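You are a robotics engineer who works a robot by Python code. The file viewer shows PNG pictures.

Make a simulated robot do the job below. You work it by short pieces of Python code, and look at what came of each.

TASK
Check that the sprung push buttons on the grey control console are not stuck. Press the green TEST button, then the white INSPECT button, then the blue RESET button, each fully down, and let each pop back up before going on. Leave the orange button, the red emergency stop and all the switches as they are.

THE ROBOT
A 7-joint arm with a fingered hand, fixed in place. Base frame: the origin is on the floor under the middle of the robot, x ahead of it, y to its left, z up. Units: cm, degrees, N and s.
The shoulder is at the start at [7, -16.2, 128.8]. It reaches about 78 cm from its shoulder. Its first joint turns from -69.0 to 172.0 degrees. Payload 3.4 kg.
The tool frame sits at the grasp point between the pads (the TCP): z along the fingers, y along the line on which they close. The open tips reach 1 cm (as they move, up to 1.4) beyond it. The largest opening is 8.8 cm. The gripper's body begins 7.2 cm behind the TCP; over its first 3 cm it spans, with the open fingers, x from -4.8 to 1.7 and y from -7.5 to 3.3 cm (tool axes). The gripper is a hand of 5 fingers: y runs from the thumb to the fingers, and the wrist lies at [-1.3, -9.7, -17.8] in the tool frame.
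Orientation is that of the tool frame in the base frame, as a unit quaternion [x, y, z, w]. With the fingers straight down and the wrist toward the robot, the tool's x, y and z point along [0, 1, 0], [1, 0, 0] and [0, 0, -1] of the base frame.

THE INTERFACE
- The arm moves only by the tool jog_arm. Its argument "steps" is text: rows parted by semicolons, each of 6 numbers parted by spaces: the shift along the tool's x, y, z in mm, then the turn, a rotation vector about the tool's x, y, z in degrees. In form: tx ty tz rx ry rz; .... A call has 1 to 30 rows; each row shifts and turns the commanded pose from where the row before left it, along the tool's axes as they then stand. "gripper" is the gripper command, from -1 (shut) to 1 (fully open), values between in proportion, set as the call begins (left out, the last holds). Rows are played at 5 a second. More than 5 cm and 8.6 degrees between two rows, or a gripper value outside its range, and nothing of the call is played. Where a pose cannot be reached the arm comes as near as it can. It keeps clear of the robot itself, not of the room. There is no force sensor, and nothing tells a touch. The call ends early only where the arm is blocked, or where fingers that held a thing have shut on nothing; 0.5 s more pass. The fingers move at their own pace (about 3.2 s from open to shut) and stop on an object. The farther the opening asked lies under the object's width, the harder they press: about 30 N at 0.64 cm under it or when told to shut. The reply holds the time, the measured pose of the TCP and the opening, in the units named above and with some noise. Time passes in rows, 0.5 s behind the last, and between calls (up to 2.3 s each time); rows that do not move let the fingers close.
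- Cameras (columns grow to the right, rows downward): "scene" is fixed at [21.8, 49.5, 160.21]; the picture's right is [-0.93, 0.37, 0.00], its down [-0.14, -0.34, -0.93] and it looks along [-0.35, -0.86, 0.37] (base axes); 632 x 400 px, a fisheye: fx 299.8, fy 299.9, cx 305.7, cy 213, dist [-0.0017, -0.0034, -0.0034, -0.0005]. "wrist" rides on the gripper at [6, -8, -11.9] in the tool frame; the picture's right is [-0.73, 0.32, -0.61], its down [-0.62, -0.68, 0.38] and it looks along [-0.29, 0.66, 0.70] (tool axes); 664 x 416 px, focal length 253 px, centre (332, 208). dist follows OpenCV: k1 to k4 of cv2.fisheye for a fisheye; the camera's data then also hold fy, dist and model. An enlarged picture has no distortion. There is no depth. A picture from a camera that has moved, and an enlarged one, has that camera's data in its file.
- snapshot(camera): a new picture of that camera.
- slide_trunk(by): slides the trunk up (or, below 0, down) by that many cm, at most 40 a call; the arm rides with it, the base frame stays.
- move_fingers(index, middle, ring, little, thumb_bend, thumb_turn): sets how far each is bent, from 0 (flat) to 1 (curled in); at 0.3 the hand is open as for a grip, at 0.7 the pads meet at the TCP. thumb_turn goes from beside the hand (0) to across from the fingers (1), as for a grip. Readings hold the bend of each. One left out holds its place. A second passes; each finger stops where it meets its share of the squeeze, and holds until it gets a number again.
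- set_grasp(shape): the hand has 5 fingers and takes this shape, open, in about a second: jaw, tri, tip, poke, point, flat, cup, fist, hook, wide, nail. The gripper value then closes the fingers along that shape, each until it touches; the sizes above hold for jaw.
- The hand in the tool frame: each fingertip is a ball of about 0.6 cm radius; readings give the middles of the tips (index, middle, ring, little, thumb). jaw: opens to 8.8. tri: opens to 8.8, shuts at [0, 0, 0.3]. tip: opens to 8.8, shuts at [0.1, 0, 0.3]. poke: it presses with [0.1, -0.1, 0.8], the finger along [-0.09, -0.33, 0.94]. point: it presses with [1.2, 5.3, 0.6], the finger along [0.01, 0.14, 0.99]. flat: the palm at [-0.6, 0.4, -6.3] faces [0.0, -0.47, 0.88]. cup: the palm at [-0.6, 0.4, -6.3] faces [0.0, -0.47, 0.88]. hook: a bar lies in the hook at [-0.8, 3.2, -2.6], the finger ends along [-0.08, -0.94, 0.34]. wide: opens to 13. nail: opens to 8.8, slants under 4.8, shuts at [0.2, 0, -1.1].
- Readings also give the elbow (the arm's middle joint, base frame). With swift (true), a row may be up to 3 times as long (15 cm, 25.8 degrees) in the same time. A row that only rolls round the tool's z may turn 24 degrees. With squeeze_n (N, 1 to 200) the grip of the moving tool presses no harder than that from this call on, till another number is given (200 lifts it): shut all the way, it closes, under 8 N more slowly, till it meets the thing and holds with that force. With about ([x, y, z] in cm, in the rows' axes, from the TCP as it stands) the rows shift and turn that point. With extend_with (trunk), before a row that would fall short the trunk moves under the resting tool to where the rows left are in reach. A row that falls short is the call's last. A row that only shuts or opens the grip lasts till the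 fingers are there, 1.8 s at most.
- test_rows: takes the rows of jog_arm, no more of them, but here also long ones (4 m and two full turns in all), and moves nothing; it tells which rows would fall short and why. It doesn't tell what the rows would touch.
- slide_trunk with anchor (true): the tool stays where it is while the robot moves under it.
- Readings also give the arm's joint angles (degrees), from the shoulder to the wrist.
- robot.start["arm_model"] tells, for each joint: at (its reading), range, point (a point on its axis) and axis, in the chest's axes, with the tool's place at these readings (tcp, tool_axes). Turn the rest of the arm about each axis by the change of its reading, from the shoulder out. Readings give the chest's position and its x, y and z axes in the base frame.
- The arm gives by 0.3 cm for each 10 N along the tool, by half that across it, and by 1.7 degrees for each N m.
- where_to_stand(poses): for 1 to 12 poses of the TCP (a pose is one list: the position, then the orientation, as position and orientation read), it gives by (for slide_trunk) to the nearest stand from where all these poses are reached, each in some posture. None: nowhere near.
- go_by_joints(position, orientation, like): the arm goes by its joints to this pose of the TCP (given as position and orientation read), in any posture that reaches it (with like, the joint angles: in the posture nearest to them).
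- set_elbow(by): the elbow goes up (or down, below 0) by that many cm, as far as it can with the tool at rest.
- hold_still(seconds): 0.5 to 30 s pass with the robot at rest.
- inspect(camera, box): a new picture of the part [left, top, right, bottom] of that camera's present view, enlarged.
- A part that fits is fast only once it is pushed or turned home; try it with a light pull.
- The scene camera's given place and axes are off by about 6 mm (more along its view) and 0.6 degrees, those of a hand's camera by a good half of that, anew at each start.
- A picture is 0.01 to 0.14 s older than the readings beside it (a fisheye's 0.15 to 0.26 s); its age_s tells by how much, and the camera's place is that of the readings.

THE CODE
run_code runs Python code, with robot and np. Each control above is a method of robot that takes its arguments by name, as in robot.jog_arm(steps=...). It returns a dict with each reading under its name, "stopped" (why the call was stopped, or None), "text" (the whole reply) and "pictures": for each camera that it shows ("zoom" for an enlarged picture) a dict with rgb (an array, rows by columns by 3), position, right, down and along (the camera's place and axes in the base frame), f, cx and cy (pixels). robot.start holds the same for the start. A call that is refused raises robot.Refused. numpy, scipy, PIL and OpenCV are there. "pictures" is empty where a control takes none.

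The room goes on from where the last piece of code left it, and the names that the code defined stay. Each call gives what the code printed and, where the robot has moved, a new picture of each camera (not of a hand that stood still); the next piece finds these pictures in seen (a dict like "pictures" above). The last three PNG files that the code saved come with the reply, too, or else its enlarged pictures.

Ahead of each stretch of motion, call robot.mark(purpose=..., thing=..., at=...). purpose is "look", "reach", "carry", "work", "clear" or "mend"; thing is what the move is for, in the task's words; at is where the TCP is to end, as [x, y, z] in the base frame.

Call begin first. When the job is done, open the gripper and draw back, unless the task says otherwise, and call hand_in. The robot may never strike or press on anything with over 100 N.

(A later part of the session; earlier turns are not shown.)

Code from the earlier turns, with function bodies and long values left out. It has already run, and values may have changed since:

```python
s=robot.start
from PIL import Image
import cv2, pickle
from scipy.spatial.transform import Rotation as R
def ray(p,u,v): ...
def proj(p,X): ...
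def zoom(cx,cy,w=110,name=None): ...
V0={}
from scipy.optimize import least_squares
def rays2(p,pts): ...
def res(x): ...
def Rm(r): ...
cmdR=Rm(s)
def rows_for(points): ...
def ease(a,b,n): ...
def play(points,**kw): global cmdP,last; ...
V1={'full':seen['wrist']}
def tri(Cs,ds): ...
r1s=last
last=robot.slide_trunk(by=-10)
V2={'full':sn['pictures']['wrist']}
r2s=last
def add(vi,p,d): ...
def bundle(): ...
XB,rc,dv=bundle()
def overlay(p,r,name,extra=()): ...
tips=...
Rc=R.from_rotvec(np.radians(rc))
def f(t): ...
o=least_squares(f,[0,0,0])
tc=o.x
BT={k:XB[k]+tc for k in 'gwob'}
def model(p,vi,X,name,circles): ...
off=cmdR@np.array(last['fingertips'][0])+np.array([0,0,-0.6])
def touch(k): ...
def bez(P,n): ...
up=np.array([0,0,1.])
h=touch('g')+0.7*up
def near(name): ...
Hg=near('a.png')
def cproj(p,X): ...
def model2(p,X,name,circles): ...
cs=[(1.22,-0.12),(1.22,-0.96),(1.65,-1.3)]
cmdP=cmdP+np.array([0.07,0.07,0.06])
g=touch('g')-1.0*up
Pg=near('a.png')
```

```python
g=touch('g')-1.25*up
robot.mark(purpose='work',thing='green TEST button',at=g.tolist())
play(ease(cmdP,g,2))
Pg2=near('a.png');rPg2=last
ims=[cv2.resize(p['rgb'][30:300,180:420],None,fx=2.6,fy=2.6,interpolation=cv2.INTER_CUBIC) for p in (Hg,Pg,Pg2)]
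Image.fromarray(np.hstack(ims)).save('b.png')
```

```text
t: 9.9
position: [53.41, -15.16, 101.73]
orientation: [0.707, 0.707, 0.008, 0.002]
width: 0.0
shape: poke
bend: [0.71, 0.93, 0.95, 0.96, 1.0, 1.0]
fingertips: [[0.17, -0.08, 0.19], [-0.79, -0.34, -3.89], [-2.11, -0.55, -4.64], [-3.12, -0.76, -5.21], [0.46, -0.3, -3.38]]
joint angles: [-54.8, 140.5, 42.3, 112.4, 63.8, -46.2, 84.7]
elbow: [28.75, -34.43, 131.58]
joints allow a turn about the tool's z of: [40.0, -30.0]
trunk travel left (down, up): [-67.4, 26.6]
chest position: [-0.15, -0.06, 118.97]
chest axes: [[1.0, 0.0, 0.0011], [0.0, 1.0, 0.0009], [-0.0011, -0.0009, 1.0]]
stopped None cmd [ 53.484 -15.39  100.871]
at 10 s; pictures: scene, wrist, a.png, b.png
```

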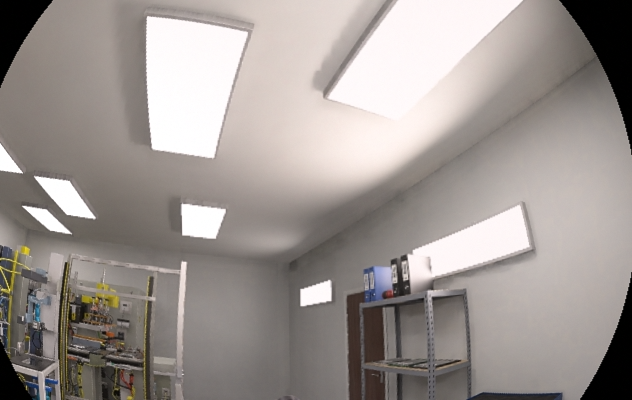

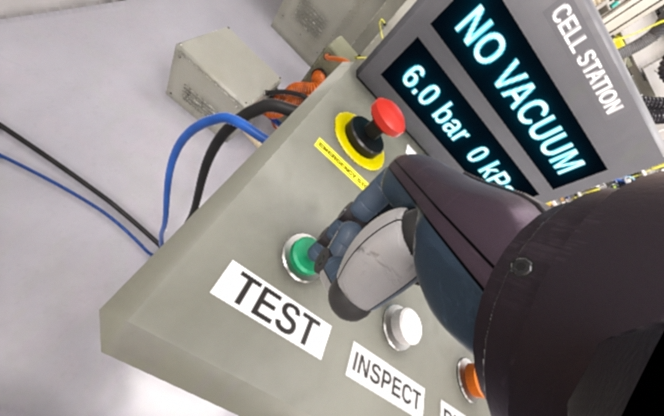

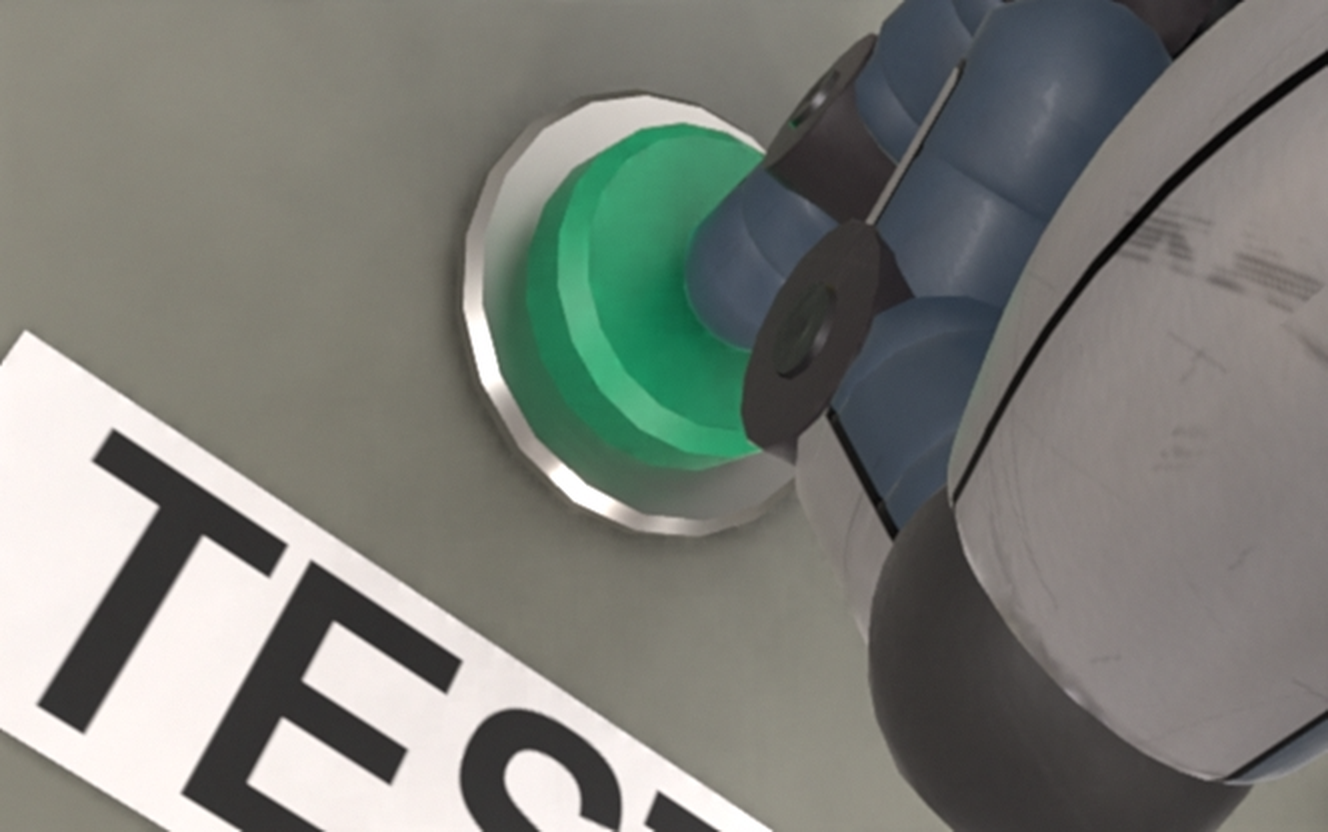

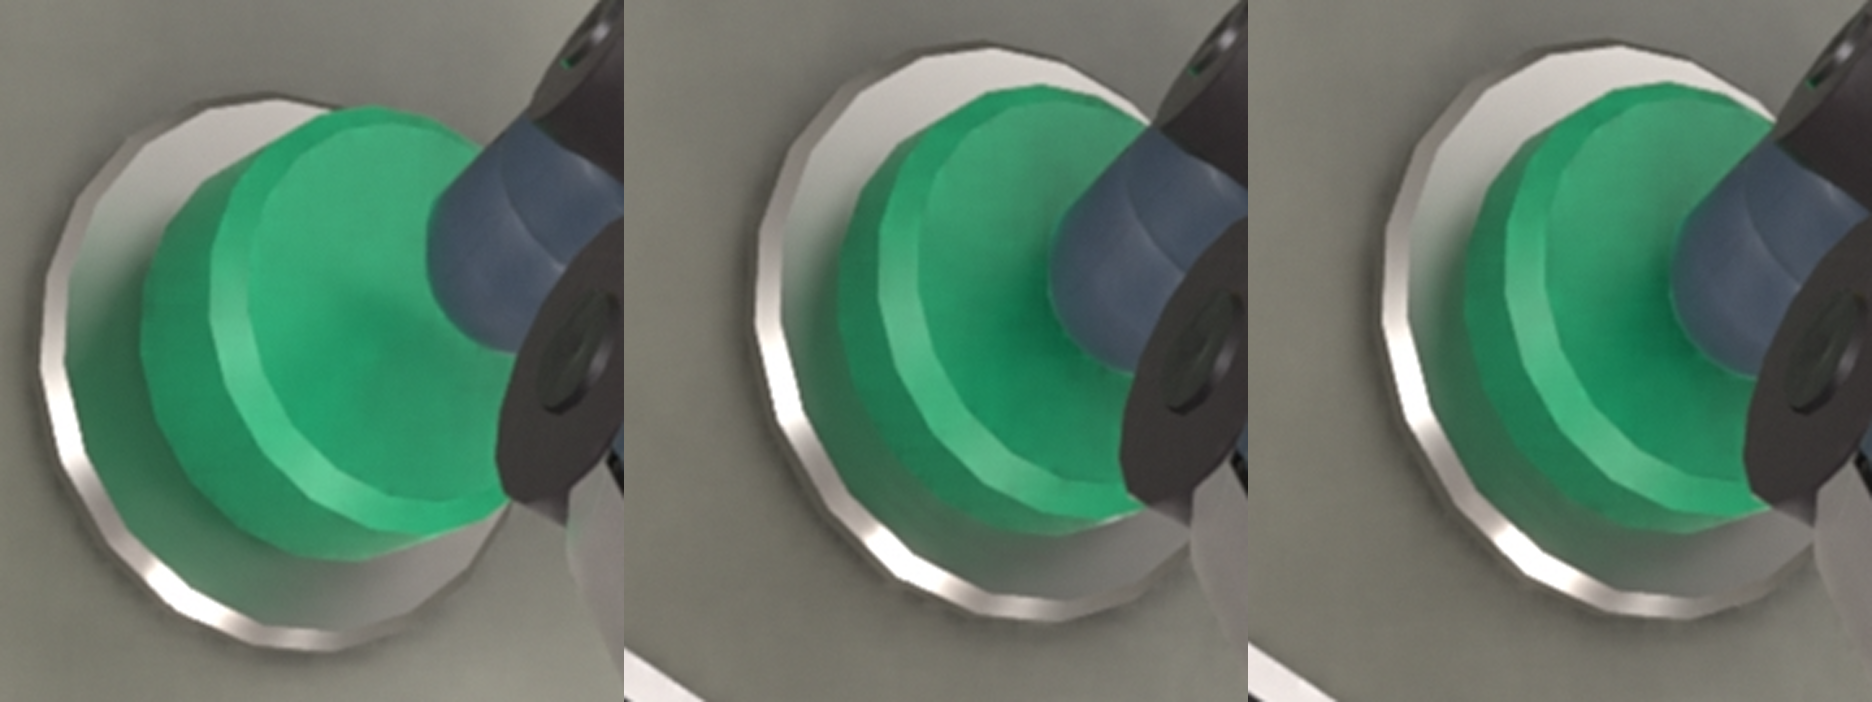

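```python
h=touch('w')+0.6*up
robot.mark(purpose='reach',thing='white INSPECT button',at=h.tolist())
a=touch('g')
pts=bez([cmdP,a+2.0*up,a+3.5*up,h+3.2*up,h+1.5*up,h],11);print(np.array(pts))
play(pts)
Hw=near('a.png');rHw=last
model2(Hw,BT['w'],'a.png',cs)
u,v=cproj(last['pictures']['wrist'] if 'wrist' in last['pictures'] else robot.snapshot(camera='wrist')['pictures']['wrist'],BT['g']);print(u,v)
Gup=zoom(u,v,120);model2(Gup,BT['g'],'b.png',cs)
```

```text
[[ 53.484 -15.39  101.14 ]
 [ 53.484 -15.419 101.923]
 [ 53.484 -15.727 103.113]
 [ 53.481 -16.836 104.218]
 [ 53.477 -18.537 104.823]
 [ 53.473 -20.412 105.032]
 [ 53.469 -22.219 104.928]
 [ 53.466 -23.747 104.51 ]
 [ 53.463 -24.691 103.741]
 [ 53.463 -24.887 102.99 ]
 [ 53.463 -24.891 102.721]]
t: 12.5
position: [53.38, -25.11, 102.76]
orientation: [0.708, 0.706, 0.0, -0.001]
width: 0.0
shape: poke
bend: [0.71, 0.93, 0.95, 0.96, 1.0, 1.0]
fingertips: [[0.21, 0.0, 0.21], [-0.79, -0.34, -3.89], [-2.11, -0.55, -4.64], [-3.12, -0.76, -5.21], [0.54, -0.14, -3.33]]
joint angles: [-48.2, 126.9, 36.0, 109.1, 72.3, -42.1, 62.5]
elbow: [23.37, -39.82, 130.38]
joints allow a turn about the tool's z of: [70.0, -100.0]
trunk travel left (down, up): [-67.4, 26.6]
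chest position: [0.09, -0.13, 118.65]
chest axes: [[1.0, 0.0, -0.0007], [0.0, 1.0, 0.002], [0.0007, -0.002, 1.0]]
stopped None cmd [ 53.463 -24.891 102.721]
171.6409511229624 151.6708067111859
at 12 s; pictures: scene, wrist, a.png, b.png
```

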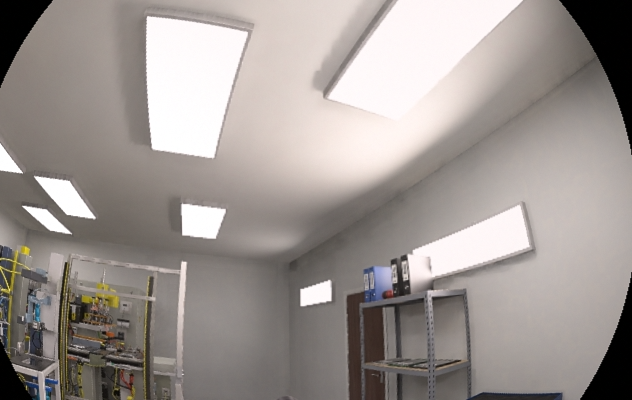

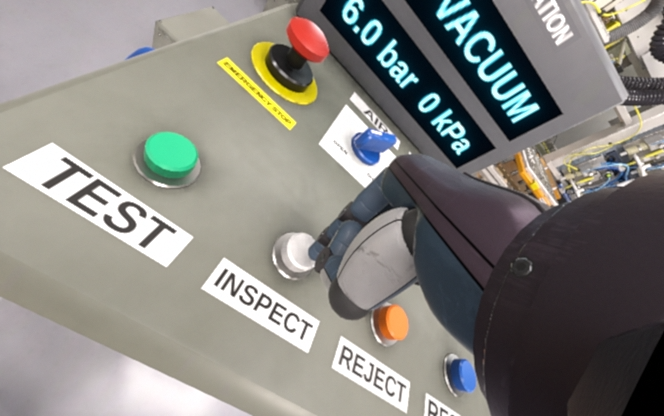

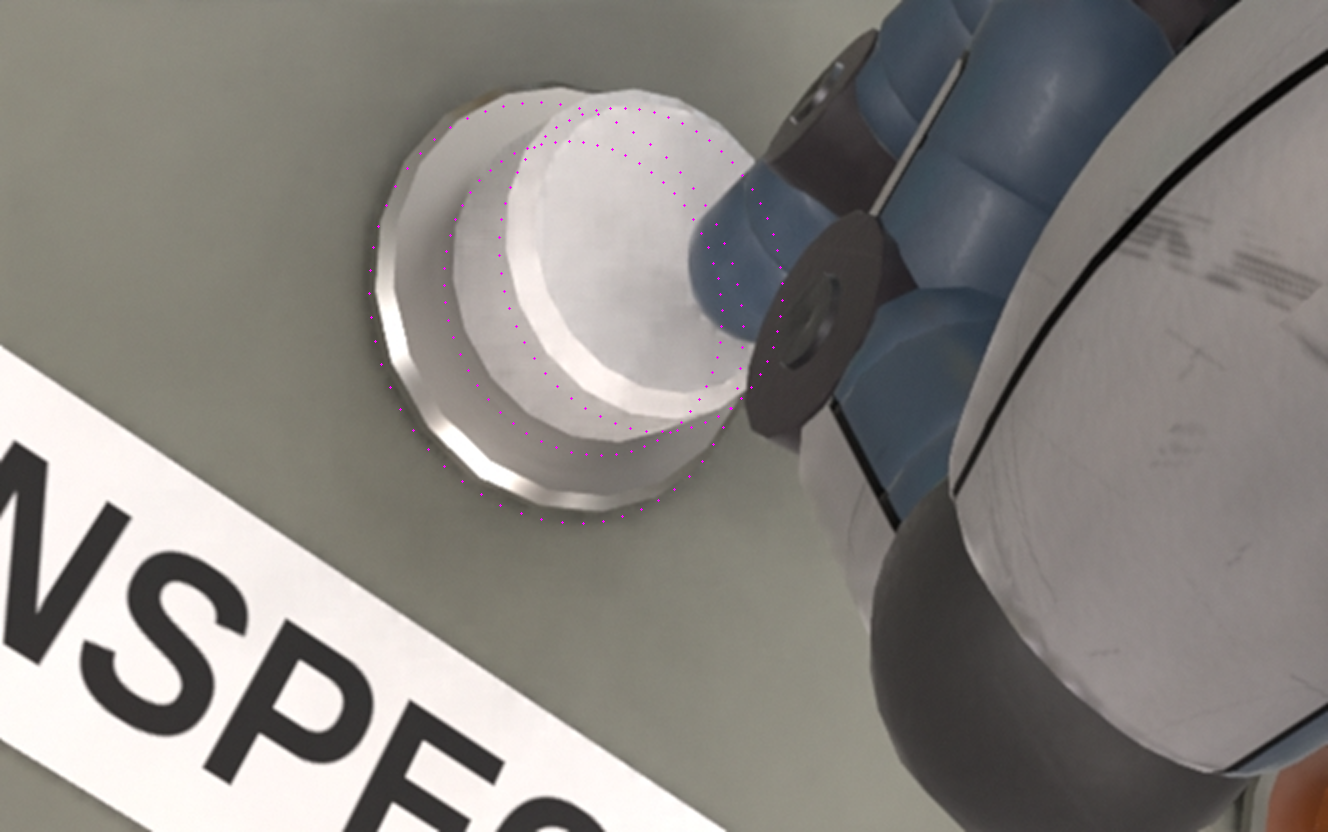

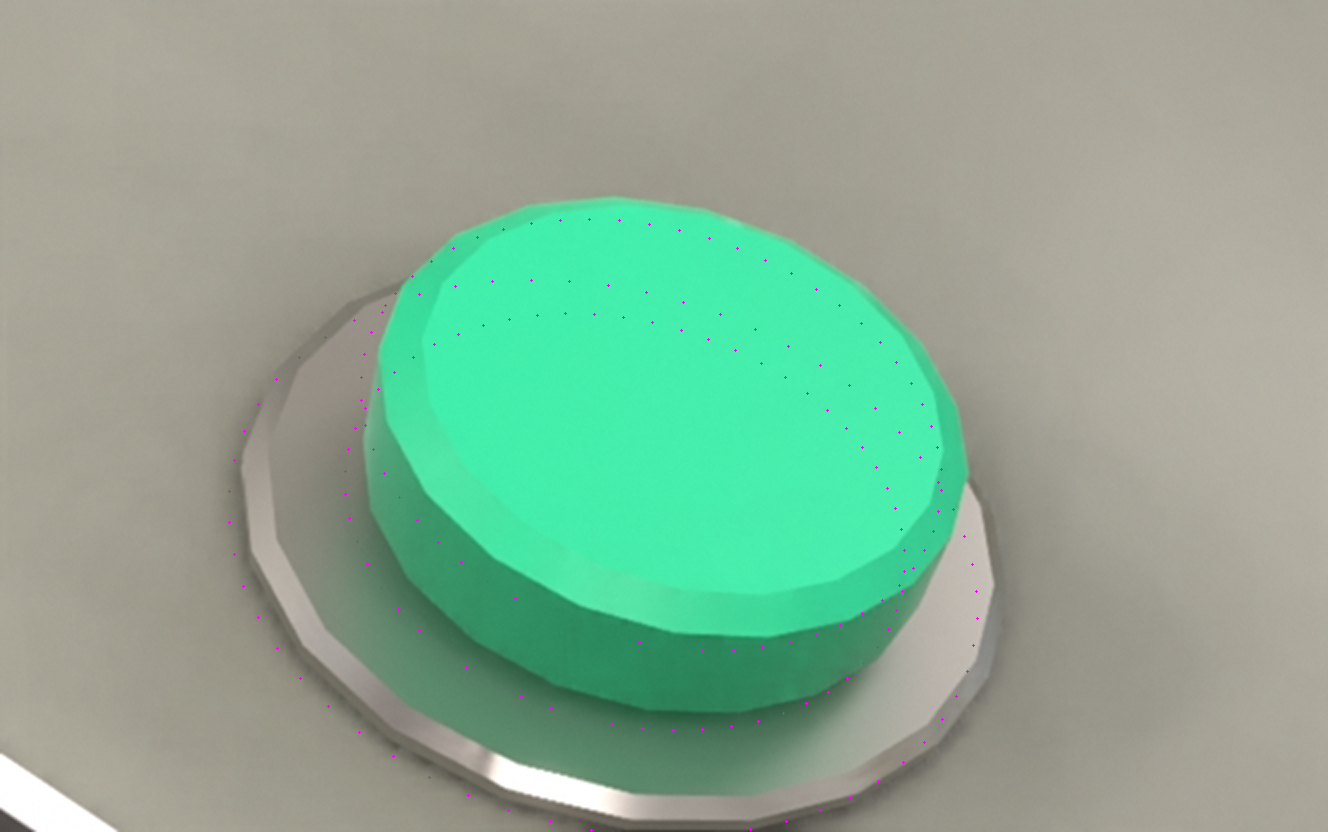

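```python
cmdP=cmdP-np.array([0.25,0.2,0])
g=touch('w')-1.05*up
robot.mark(purpose='work',thing='white INSPECT button',at=g.tolist())
pts=ease(cmdP,g,5)
for i,k in enumerate((0.55,1,1,1,1)): pts[i][:2]=cmdP[:2]+(g[:2]-cmdP[:2])*k
play(pts)
Pw=near('a.png');rPw=last
ims=[cv2.resize(p['rgb'][30:300,180:420],None,fx=2.6,fy=2.6,interpolation=cv2.INTER_CUBIC) for p in (Hw,Pw,Pg2)]
Image.fromarray(np.hstack(ims)).save('b.png')
```

```text
t: 13.9
position: [53.68, -24.73, 101.78]
orientation: [0.708, 0.706, 0.004, 0.003]
width: 0.0
shape: poke
bend: [0.71, 0.93, 0.95, 0.96, 1.0, 1.0]
fingertips: [[0.15, -0.1, 0.18], [-0.79, -0.34, -3.89], [-2.11, -0.55, -4.64], [-3.12, -0.76, -5.21], [0.54, -0.14, -3.33]]
joint angles: [-50.3, 127.8, 36.2, 108.7, 69.4, -41.0, 65.4]
elbow: [24.1, -39.38, 130.3]
joints allow a turn about the tool's z of: [60.0, -20.0]
trunk travel left (down, up): [-67.4, 26.6]
chest position: [-0.07, -0.24, 118.84]
chest axes: [[1.0, -0.0002, 0.0008], [0.0002, 1.0, 0.0021], [-0.0008, -0.0021, 1.0]]
stopped None cmd [ 53.463 -24.891 101.071]
at 14 s; pictures: scene, wrist, a.png, b.png
```

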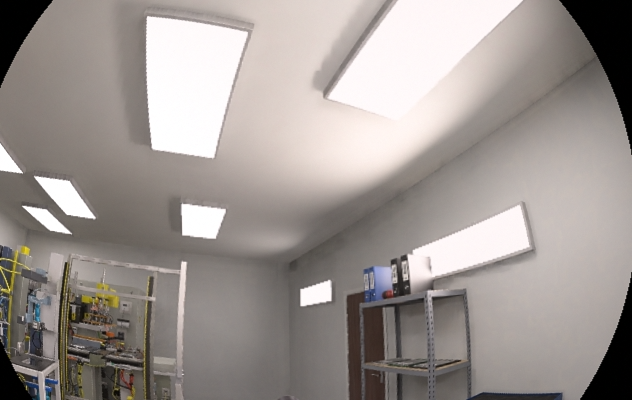

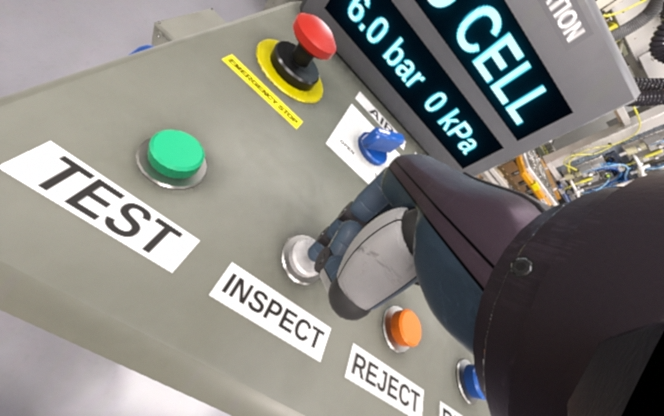

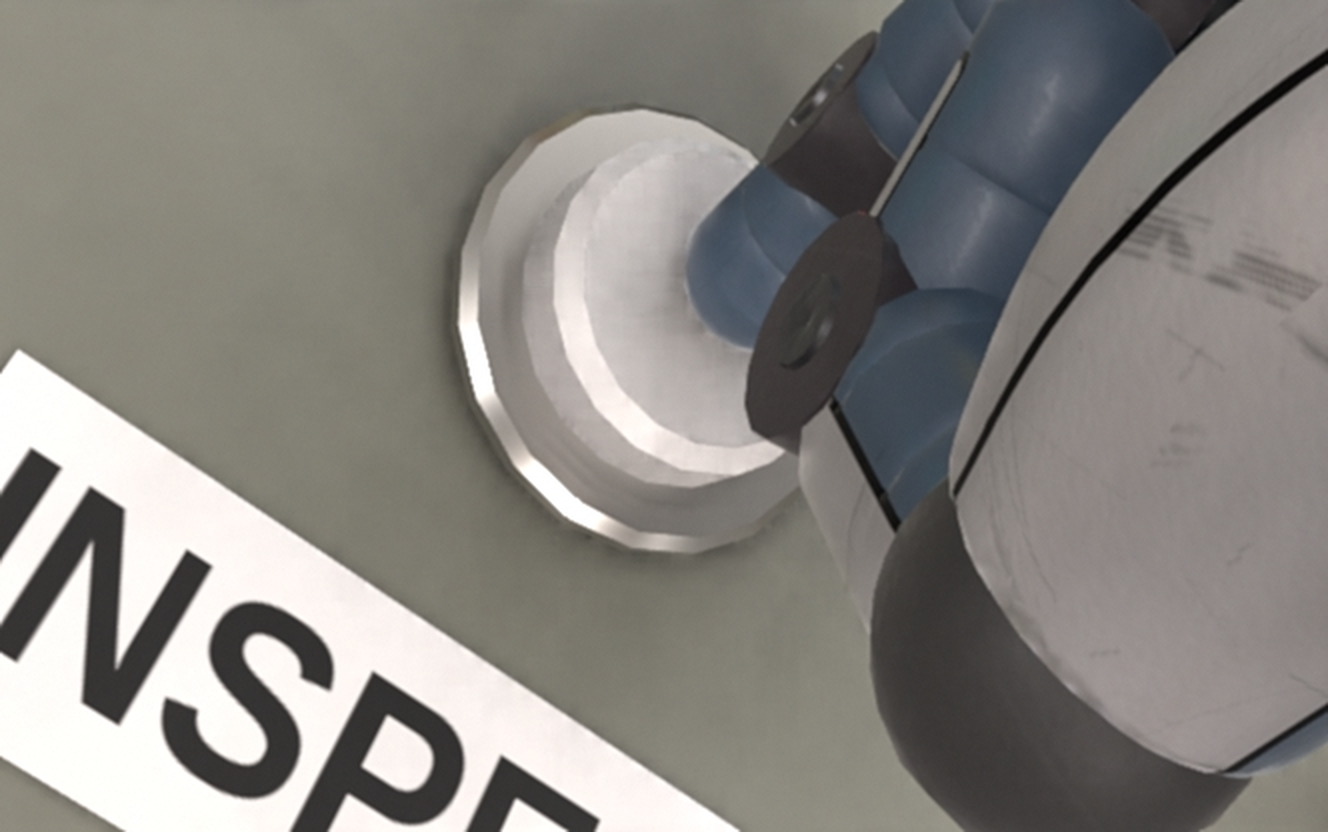

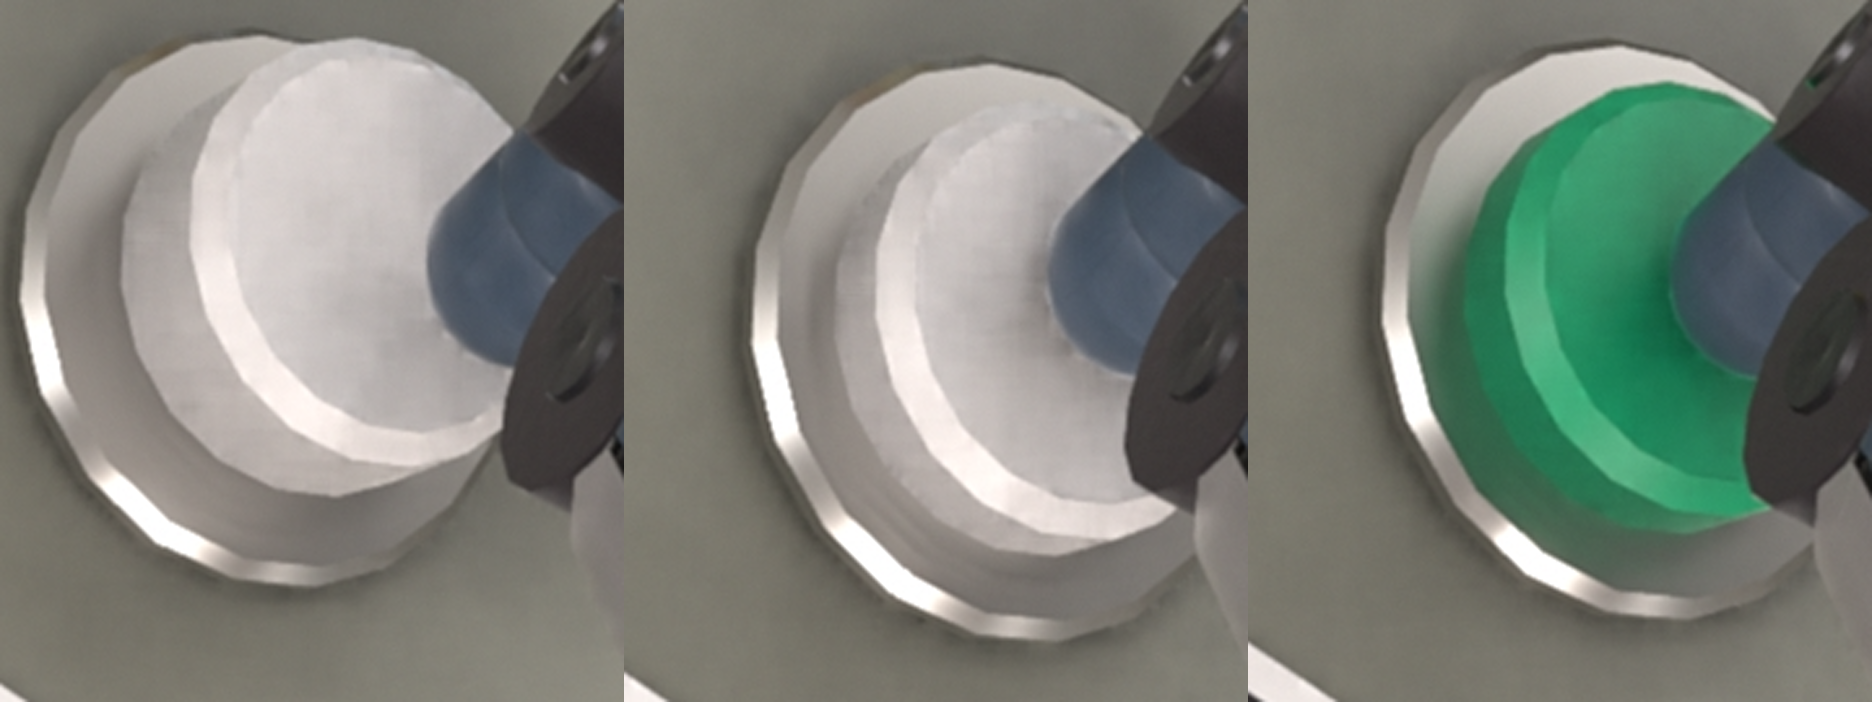

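```python
a=touch('w');e=a+np.array([0,-1.2,2.6])
robot.mark(purpose='clear',thing='white INSPECT button',at=e.tolist())
play(bez([cmdP,a+1.0*up,a+2.0*up,e],4))
Uw=zoom(275,265,150);model2(Uw,BT['w'],'a.png',cs)
pf=last['pictures']['wrist']
u,v=cproj(pf,BT['b']);print(u,v)
Bv=zoom(u,min(v,375),120);model2(Bv,BT['b'],'b.png',cs)
h=touch('b')+0.6*up
print(robot.test_rows(steps=rows_for(bez([cmdP,cmdP+np.array([0,-3,2.0]),h+4.5*up,h+2*up,h],11)+[h-1.7*up]))['text'])
```

```text
t: 15.2
position: [53.55, -25.85, 104.72]
orientation: [0.708, 0.706, 0.001, -0.001]
width: 0.0
shape: poke
bend: [0.71, 0.93, 0.95, 0.96, 1.0, 1.0]
fingertips: [[0.15, -0.1, 0.18], [-0.79, -0.34, -3.89], [-2.11, -0.55, -4.64], [-3.12, -0.76, -5.21], [0.54, -0.14, -3.33]]
joint angles: [-45.2, 126.5, 35.6, 107.5, 77.5, -42.9, 57.3]
elbow: [22.79, -39.79, 131.09]
joints allow a turn about the tool's z of: [70.0, -90.0]
trunk travel left (down, up): [-67.4, 26.6]
chest position: [0.1, -0.25, 118.8]
chest axes: [[1.0, 0.0001, -0.0006], [0.0, 1.0, 0.0021], [0.0006, -0.0021, 1.0]]
stopped None cmd [ 53.463 -26.091 104.721]
Traceback (most recent call last):
  File "code16", line 6, in <module>
    pf=last['pictures']['wrist']
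       ~~~~~~~~~~~~~~~~^^^^^^^^^
KeyError: 'wrist'
at 15 s; pictures: scene, wrist, a.png
```

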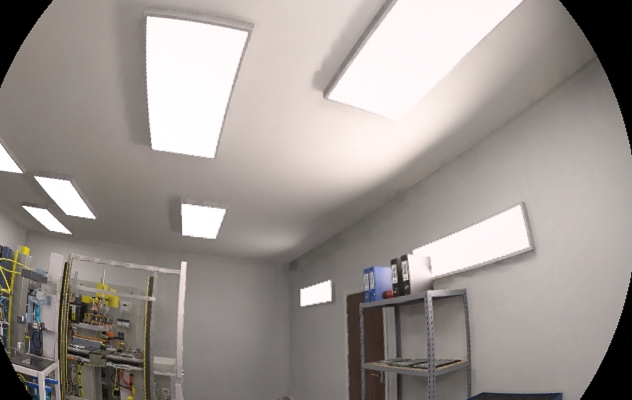

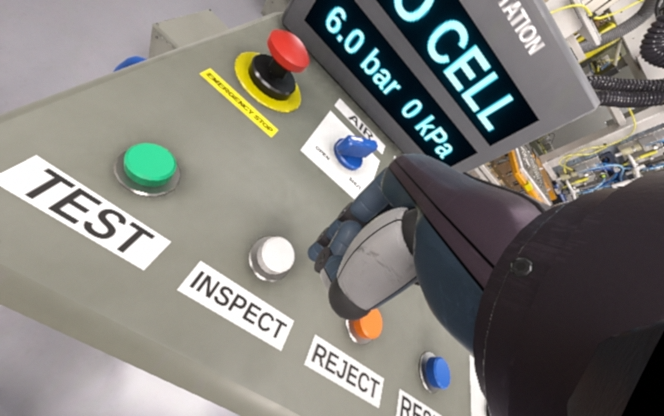

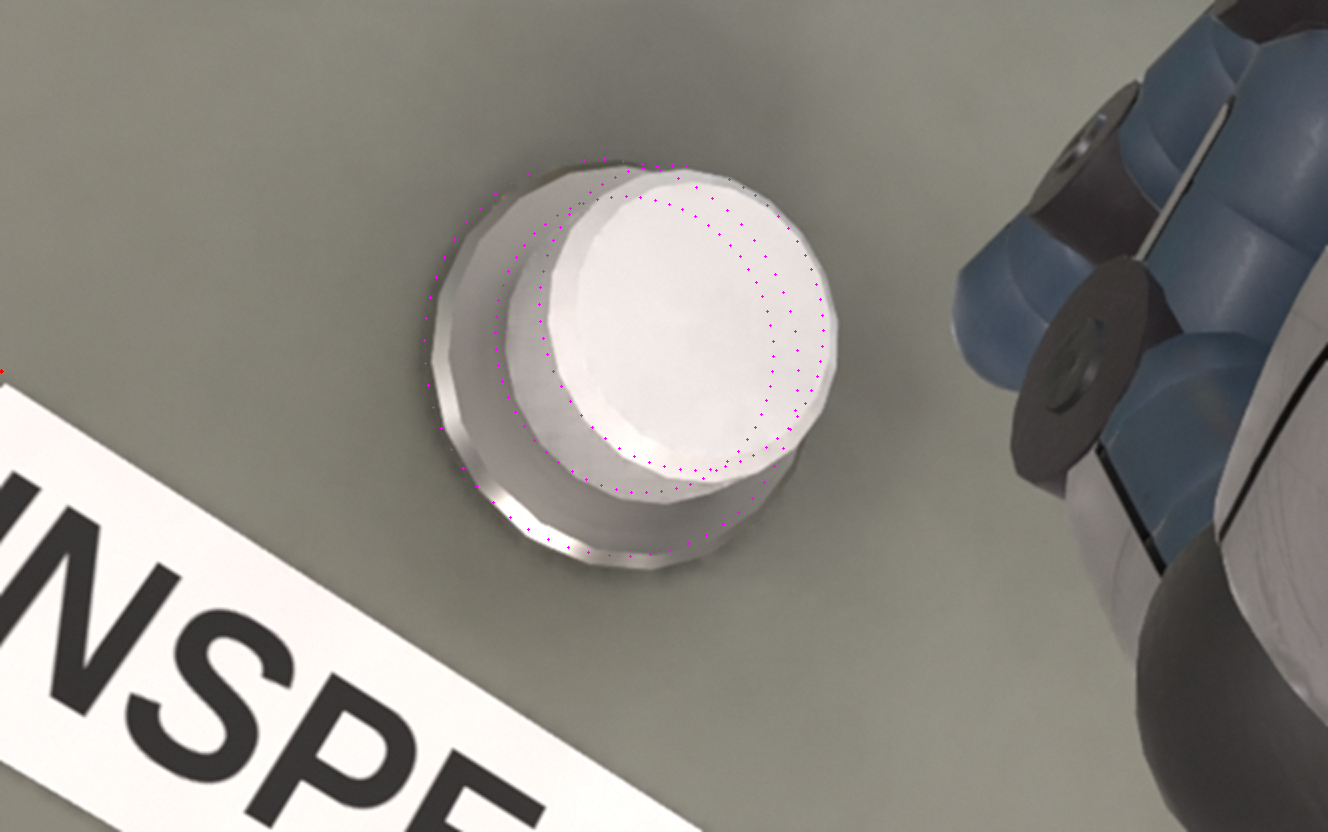

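```python
h=touch('b')+0.6*up
pts=bez([cmdP,cmdP+np.array([0,-3,2.0]),h+4.5*up,h+2*up,h],11);print(np.array(pts))
t=robot.test_rows(steps=rows_for(pts+[h-1.7*up]))['text'];print(t)
assert t.startswith('every row')
robot.mark(purpose='reach',thing='blue RESET button',at=h.tolist())
play(pts)
Hb=near('a.png');rHb=last
model2(Hb,BT['b'],'a.png',cs)
```

```text
[[ 53.463 -26.438 104.917]
 [ 53.461 -27.529 105.324]
 [ 53.458 -29.318 105.733]
 [ 53.452 -31.655 106.051]
 [ 53.445 -34.34  106.222]
 [ 53.438 -37.144 106.198]
 [ 53.43  -39.819 105.923]
 [ 53.424 -42.091 105.308]
 [ 53.42  -43.541 104.225]
 [ 53.419 -43.863 103.12 ]
 [ 53.419 -43.87  102.721]]
every row is in reach
fingertips at the last pose, as now bent (base frame): [[53.5, -43.5, 100.7], [53.3, -44.5, 104.8], [53.0, -45.8, 105.6], [52.9, -46.8, 106.1], [53.4, -43.2, 104.3]]
t: 17.8
position: [53.4, -43.78, 102.72]
orientation: [0.708, 0.706, 0.001, -0.001]
width: 0.0
shape: poke
bend: [0.71, 0.93, 0.95, 0.96, 1.0, 1.0]
fingertips: [[0.24, 0.02, 0.18], [-0.79, -0.34, -3.89], [-2.11, -0.55, -4.64], [-3.12, -0.76, -5.21], [0.54, -0.14, -3.33]]
joint angles: [-47.4, 111.2, 34.2, 83.0, 101.5, -40.3, 7.9]
elbow: [17.88, -44.04, 125.44]
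joints allow a turn about the tool's z of: [110.0, -50.0]
trunk travel left (down, up): [-67.4, 26.6]
chest position: [-0.11, -0.38, 118.89]
chest axes: [[1.0, 0.0, -0.0005], [0.0, 1.0, 0.0025], [0.0005, -0.0025, 1.0]]
stopped None cmd [ 53.419 -43.87  102.721]
at 18 s; pictures: scene, wrist, a.png
```

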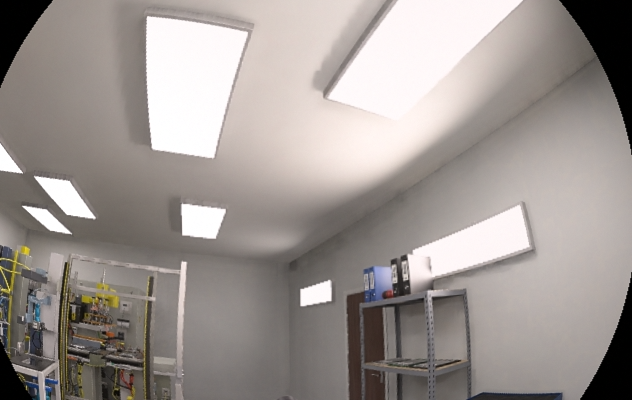

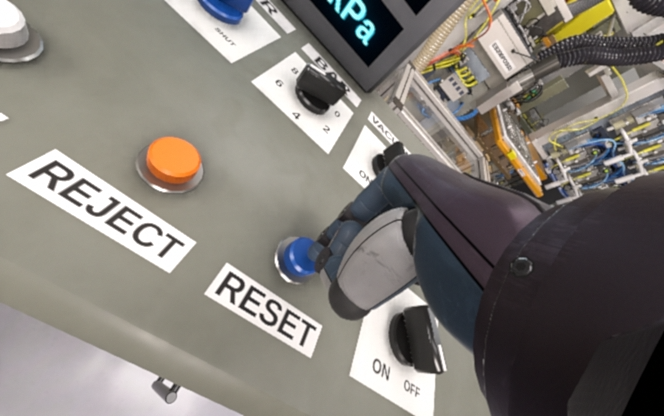

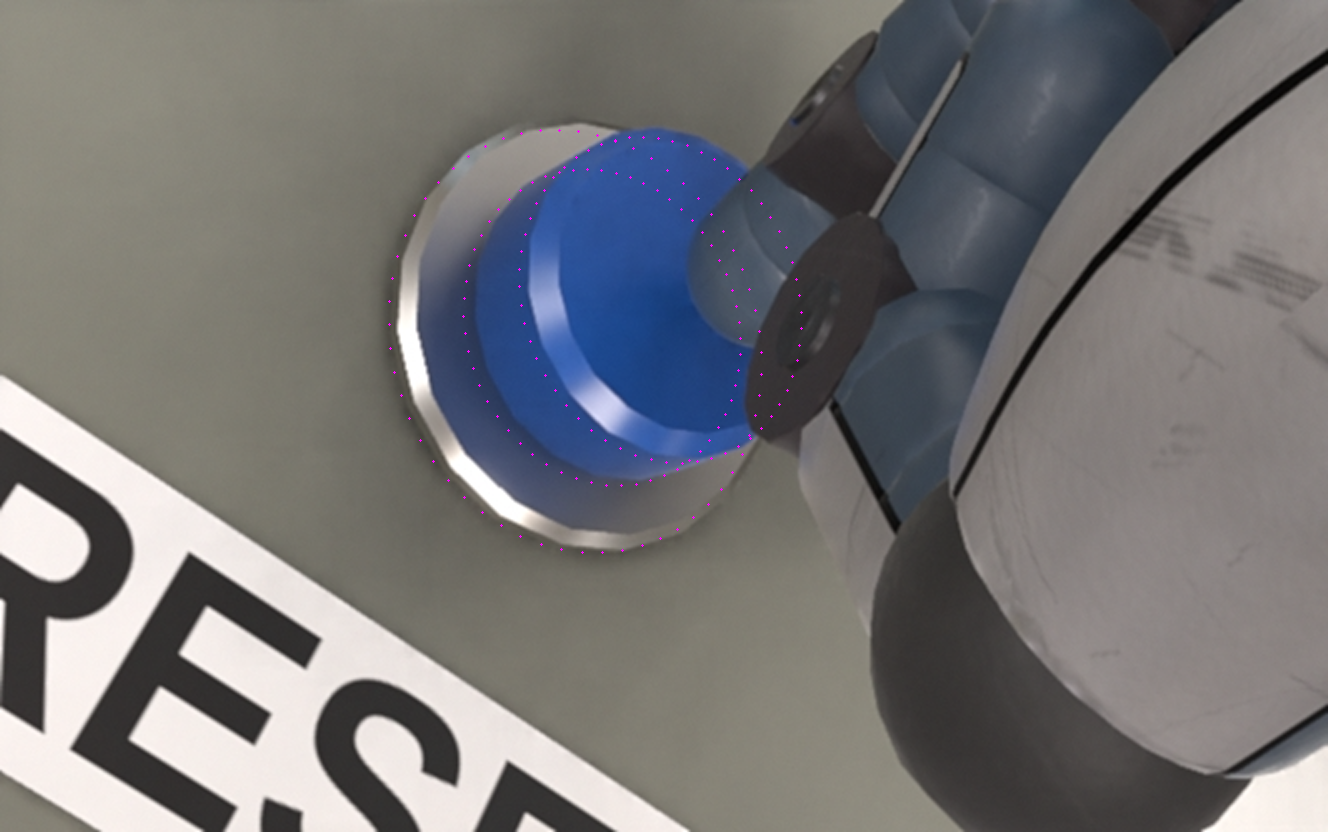

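```python
g=touch('b')-1.05*up
robot.mark(purpose='work',thing='blue RESET button',at=g.tolist())
play(ease(cmdP,g,5))
Pb=near('a.png');rPb=last
ims=[cv2.resize(p['rgb'][30:300,180:420],None,fx=2.6,fy=2.6,interpolation=cv2.INTER_CUBIC) for p in (Hb,Pb,Pg2)]
Image.fromarray(np.hstack(ims)).save('b.png')
```

```text
t: 19.3
position: [53.47, -43.7, 101.85]
orientation: [0.708, 0.706, 0.005, 0.003]
width: 0.0
shape: poke
bend: [0.71, 0.93, 0.95, 0.96, 1.0, 1.0]
fingertips: [[0.17, -0.05, 0.21], [-0.79, -0.34, -3.89], [-2.11, -0.55, -4.64], [-3.12, -0.76, -5.21], [0.46, -0.26, -3.34]]
joint angles: [-49.3, 111.5, 34.0, 82.7, 101.3, -37.8, 8.1]
elbow: [18.16, -44.28, 125.58]
joints allow a turn about the tool's z of: [110.0, -50.0]
trunk travel left (down, up): [-67.4, 26.6]
chest position: [-0.02, -0.23, 118.81]
chest axes: [[1.0, -0.0002, 0.0011], [0.0002, 1.0, 0.0019], [-0.0011, -0.0019, 1.0]]
stopped None cmd [ 53.419 -43.87  101.071]
at 19 s; pictures: scene, wrist, a.png, b.png
```

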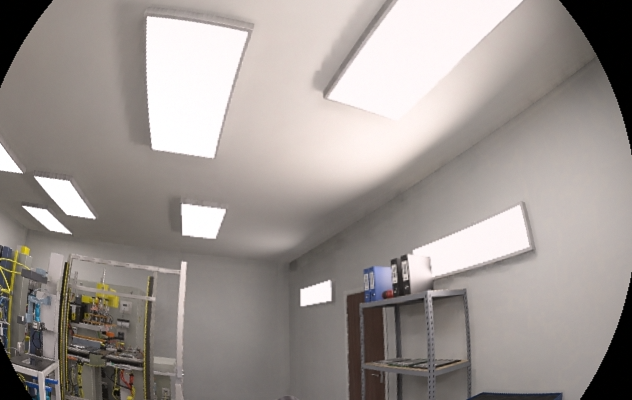

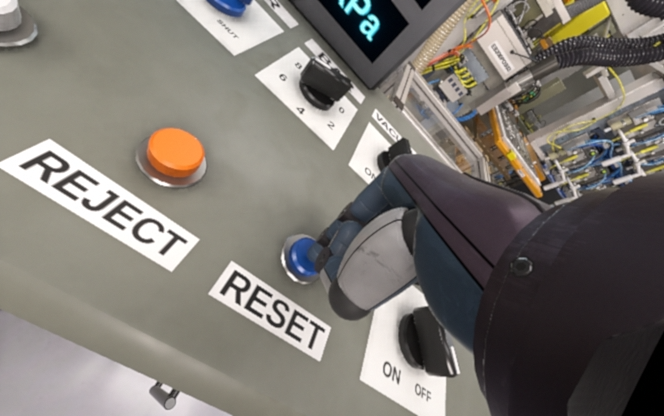

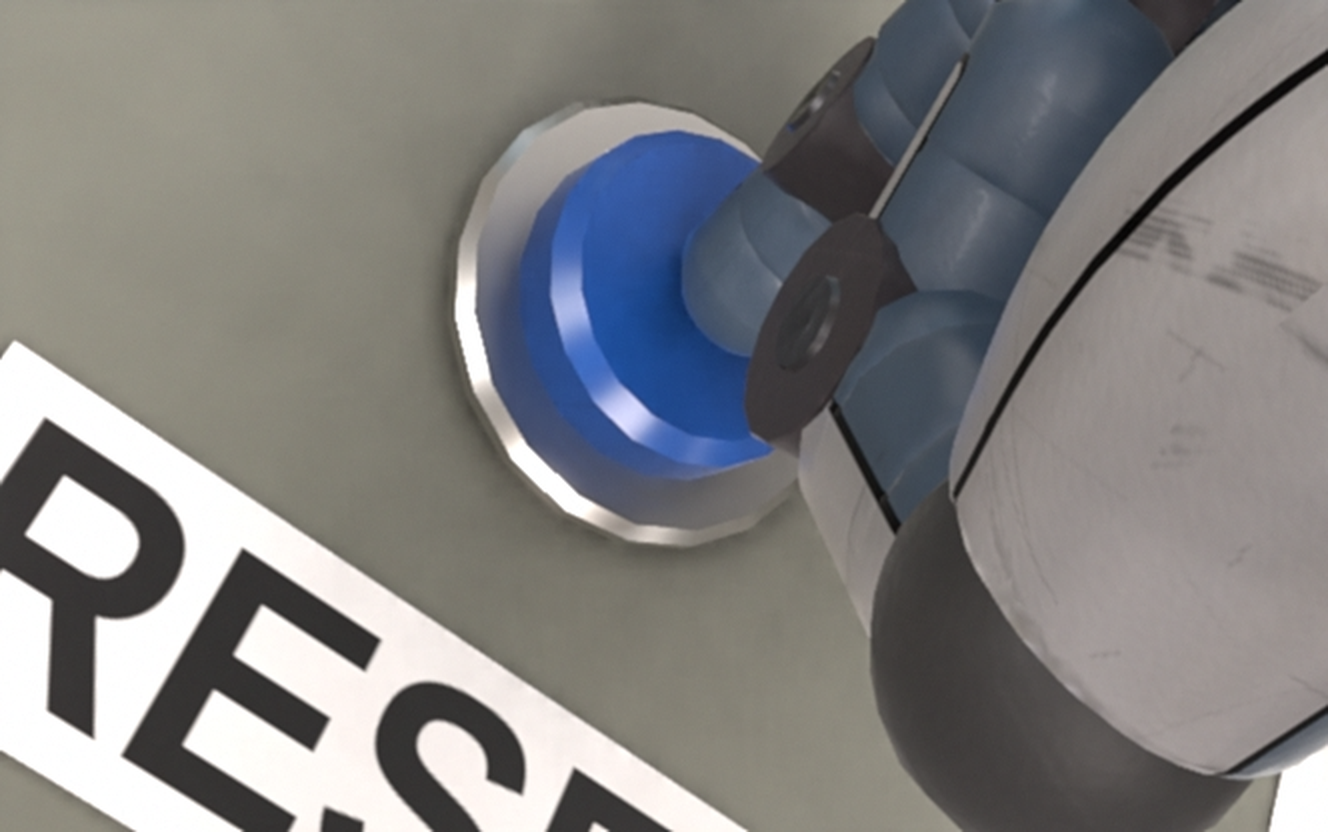

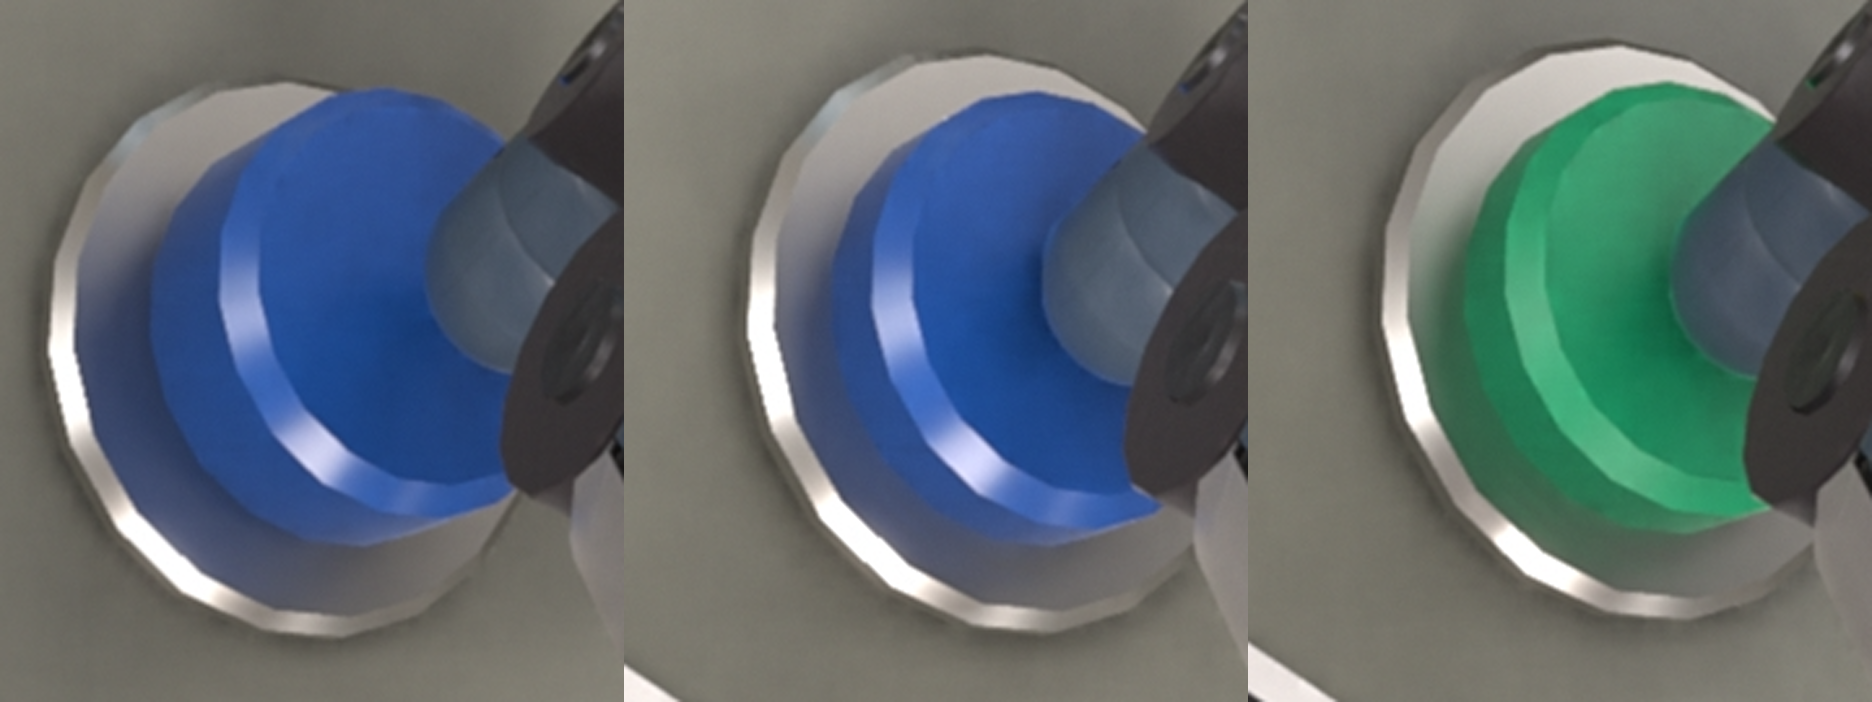

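```python
a=touch('b');e=np.array([45.5,-39.0,118.0])
pts=bez([cmdP,a+4*up,a+9*up,e],9)
t=robot.test_rows(steps=rows_for(pts))['text'];print(t)
assert t.startswith('every row')
robot.mark(purpose='clear',thing='blue RESET button',at=e.tolist())
play(pts)
pf=robot.snapshot(camera='wrist')['pictures']['wrist']
Image.fromarray(pf['rgb']).resize((1328,832),Image.LANCZOS).save('a.png')
tiles=[]
for k in 'gwob':
    u,v=cproj(pf,BT[k]);print(k,u,v)
    try:
        p=zoom(min(max(u,56),608),min(max(v,36),380),110);model2(p,BT[k],'t.jpg',cs)
        tiles.append(np.array(Image.open('t.jpg').resize((996,624))))
    except Exception as ex: print(ex);tiles.append(np.zeros((624,996,3),np.uint8))
Image.fromarray(np.vstack([np.hstack(tiles[:2]),np.hstack(tiles[2:])])).save('b.png')
last=robot.set_grasp(shape='jaw');print(last['text'])
```

```text
every row is in reach
fingertips at the last pose, as now bent (base frame): [[45.6, -38.6, 117.7], [45.4, -39.6, 121.8], [45.1, -40.9, 122.6], [45.0, -41.9, 123.1], [45.4, -38.3, 121.3]]
t: 21.7
position: [45.45, -39.08, 117.84]
orientation: [0.708, 0.706, 0.002, 0.0]
width: 0.0
shape: poke
bend: [0.71, 0.93, 0.95, 0.96, 1.0, 1.0]
fingertips: [[0.25, 0.13, 0.3], [-0.79, -0.34, -3.89], [-2.11, -0.55, -4.64], [-3.12, -0.76, -5.21], [0.5, -0.14, -3.41]]
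joint angles: [-16.4, 103.9, 38.6, 100.5, 95.4, -73.1, 19.9]
elbow: [11.65, -45.68, 127.04]
joints allow a turn about the tool's z of: [80.0, -60.0]
trunk travel left (down, up): [-67.4, 26.6]
chest position: [0.01, -0.35, 118.82]
chest axes: [[1.0, 0.0, -0.0002], [0.0, 1.0, 0.0024], [0.0002, -0.0024, 1.0]]
stopped None cmd [ 45.5 -39.  118. ]
g 77.08521022312519 96.93952522890044
w 163.7791556700841 160.70779899202583
o 235.16035465655887 213.19254481538036
b 294.486709381742 256.8633807230467
t: 22.6
position: [45.46, -39.09, 117.81]
orientation: [0.708, 0.706, 0.001, -0.001]
width: 7.98
shape: jaw
bend: [0.34, 0.36, 0.35, 0.41, 0.34, 0.97]
fingertips: [[0.29, 4.4, 0.34], [-0.85, 4.33, 0.44], [-2.45, 4.42, 0.12], [-3.73, 4.06, -1.17], [-0.02, -4.83, 0.23]]
joint angles: [-16.4, 103.9, 38.5, 100.4, 95.5, -73.1, 19.8]
elbow: [11.77, -45.77, 127.16]
trunk travel left (down, up): [-67.4, 26.6]
chest position: [0.01, -0.35, 118.82]
chest axes: [[1.0, 0.0, -0.0002], [0.0, 1.0, 0.0024], [0.0002, -0.0024, 1.0]]
at 23 s; pictures: scene, wrist, a.png, b.png
```

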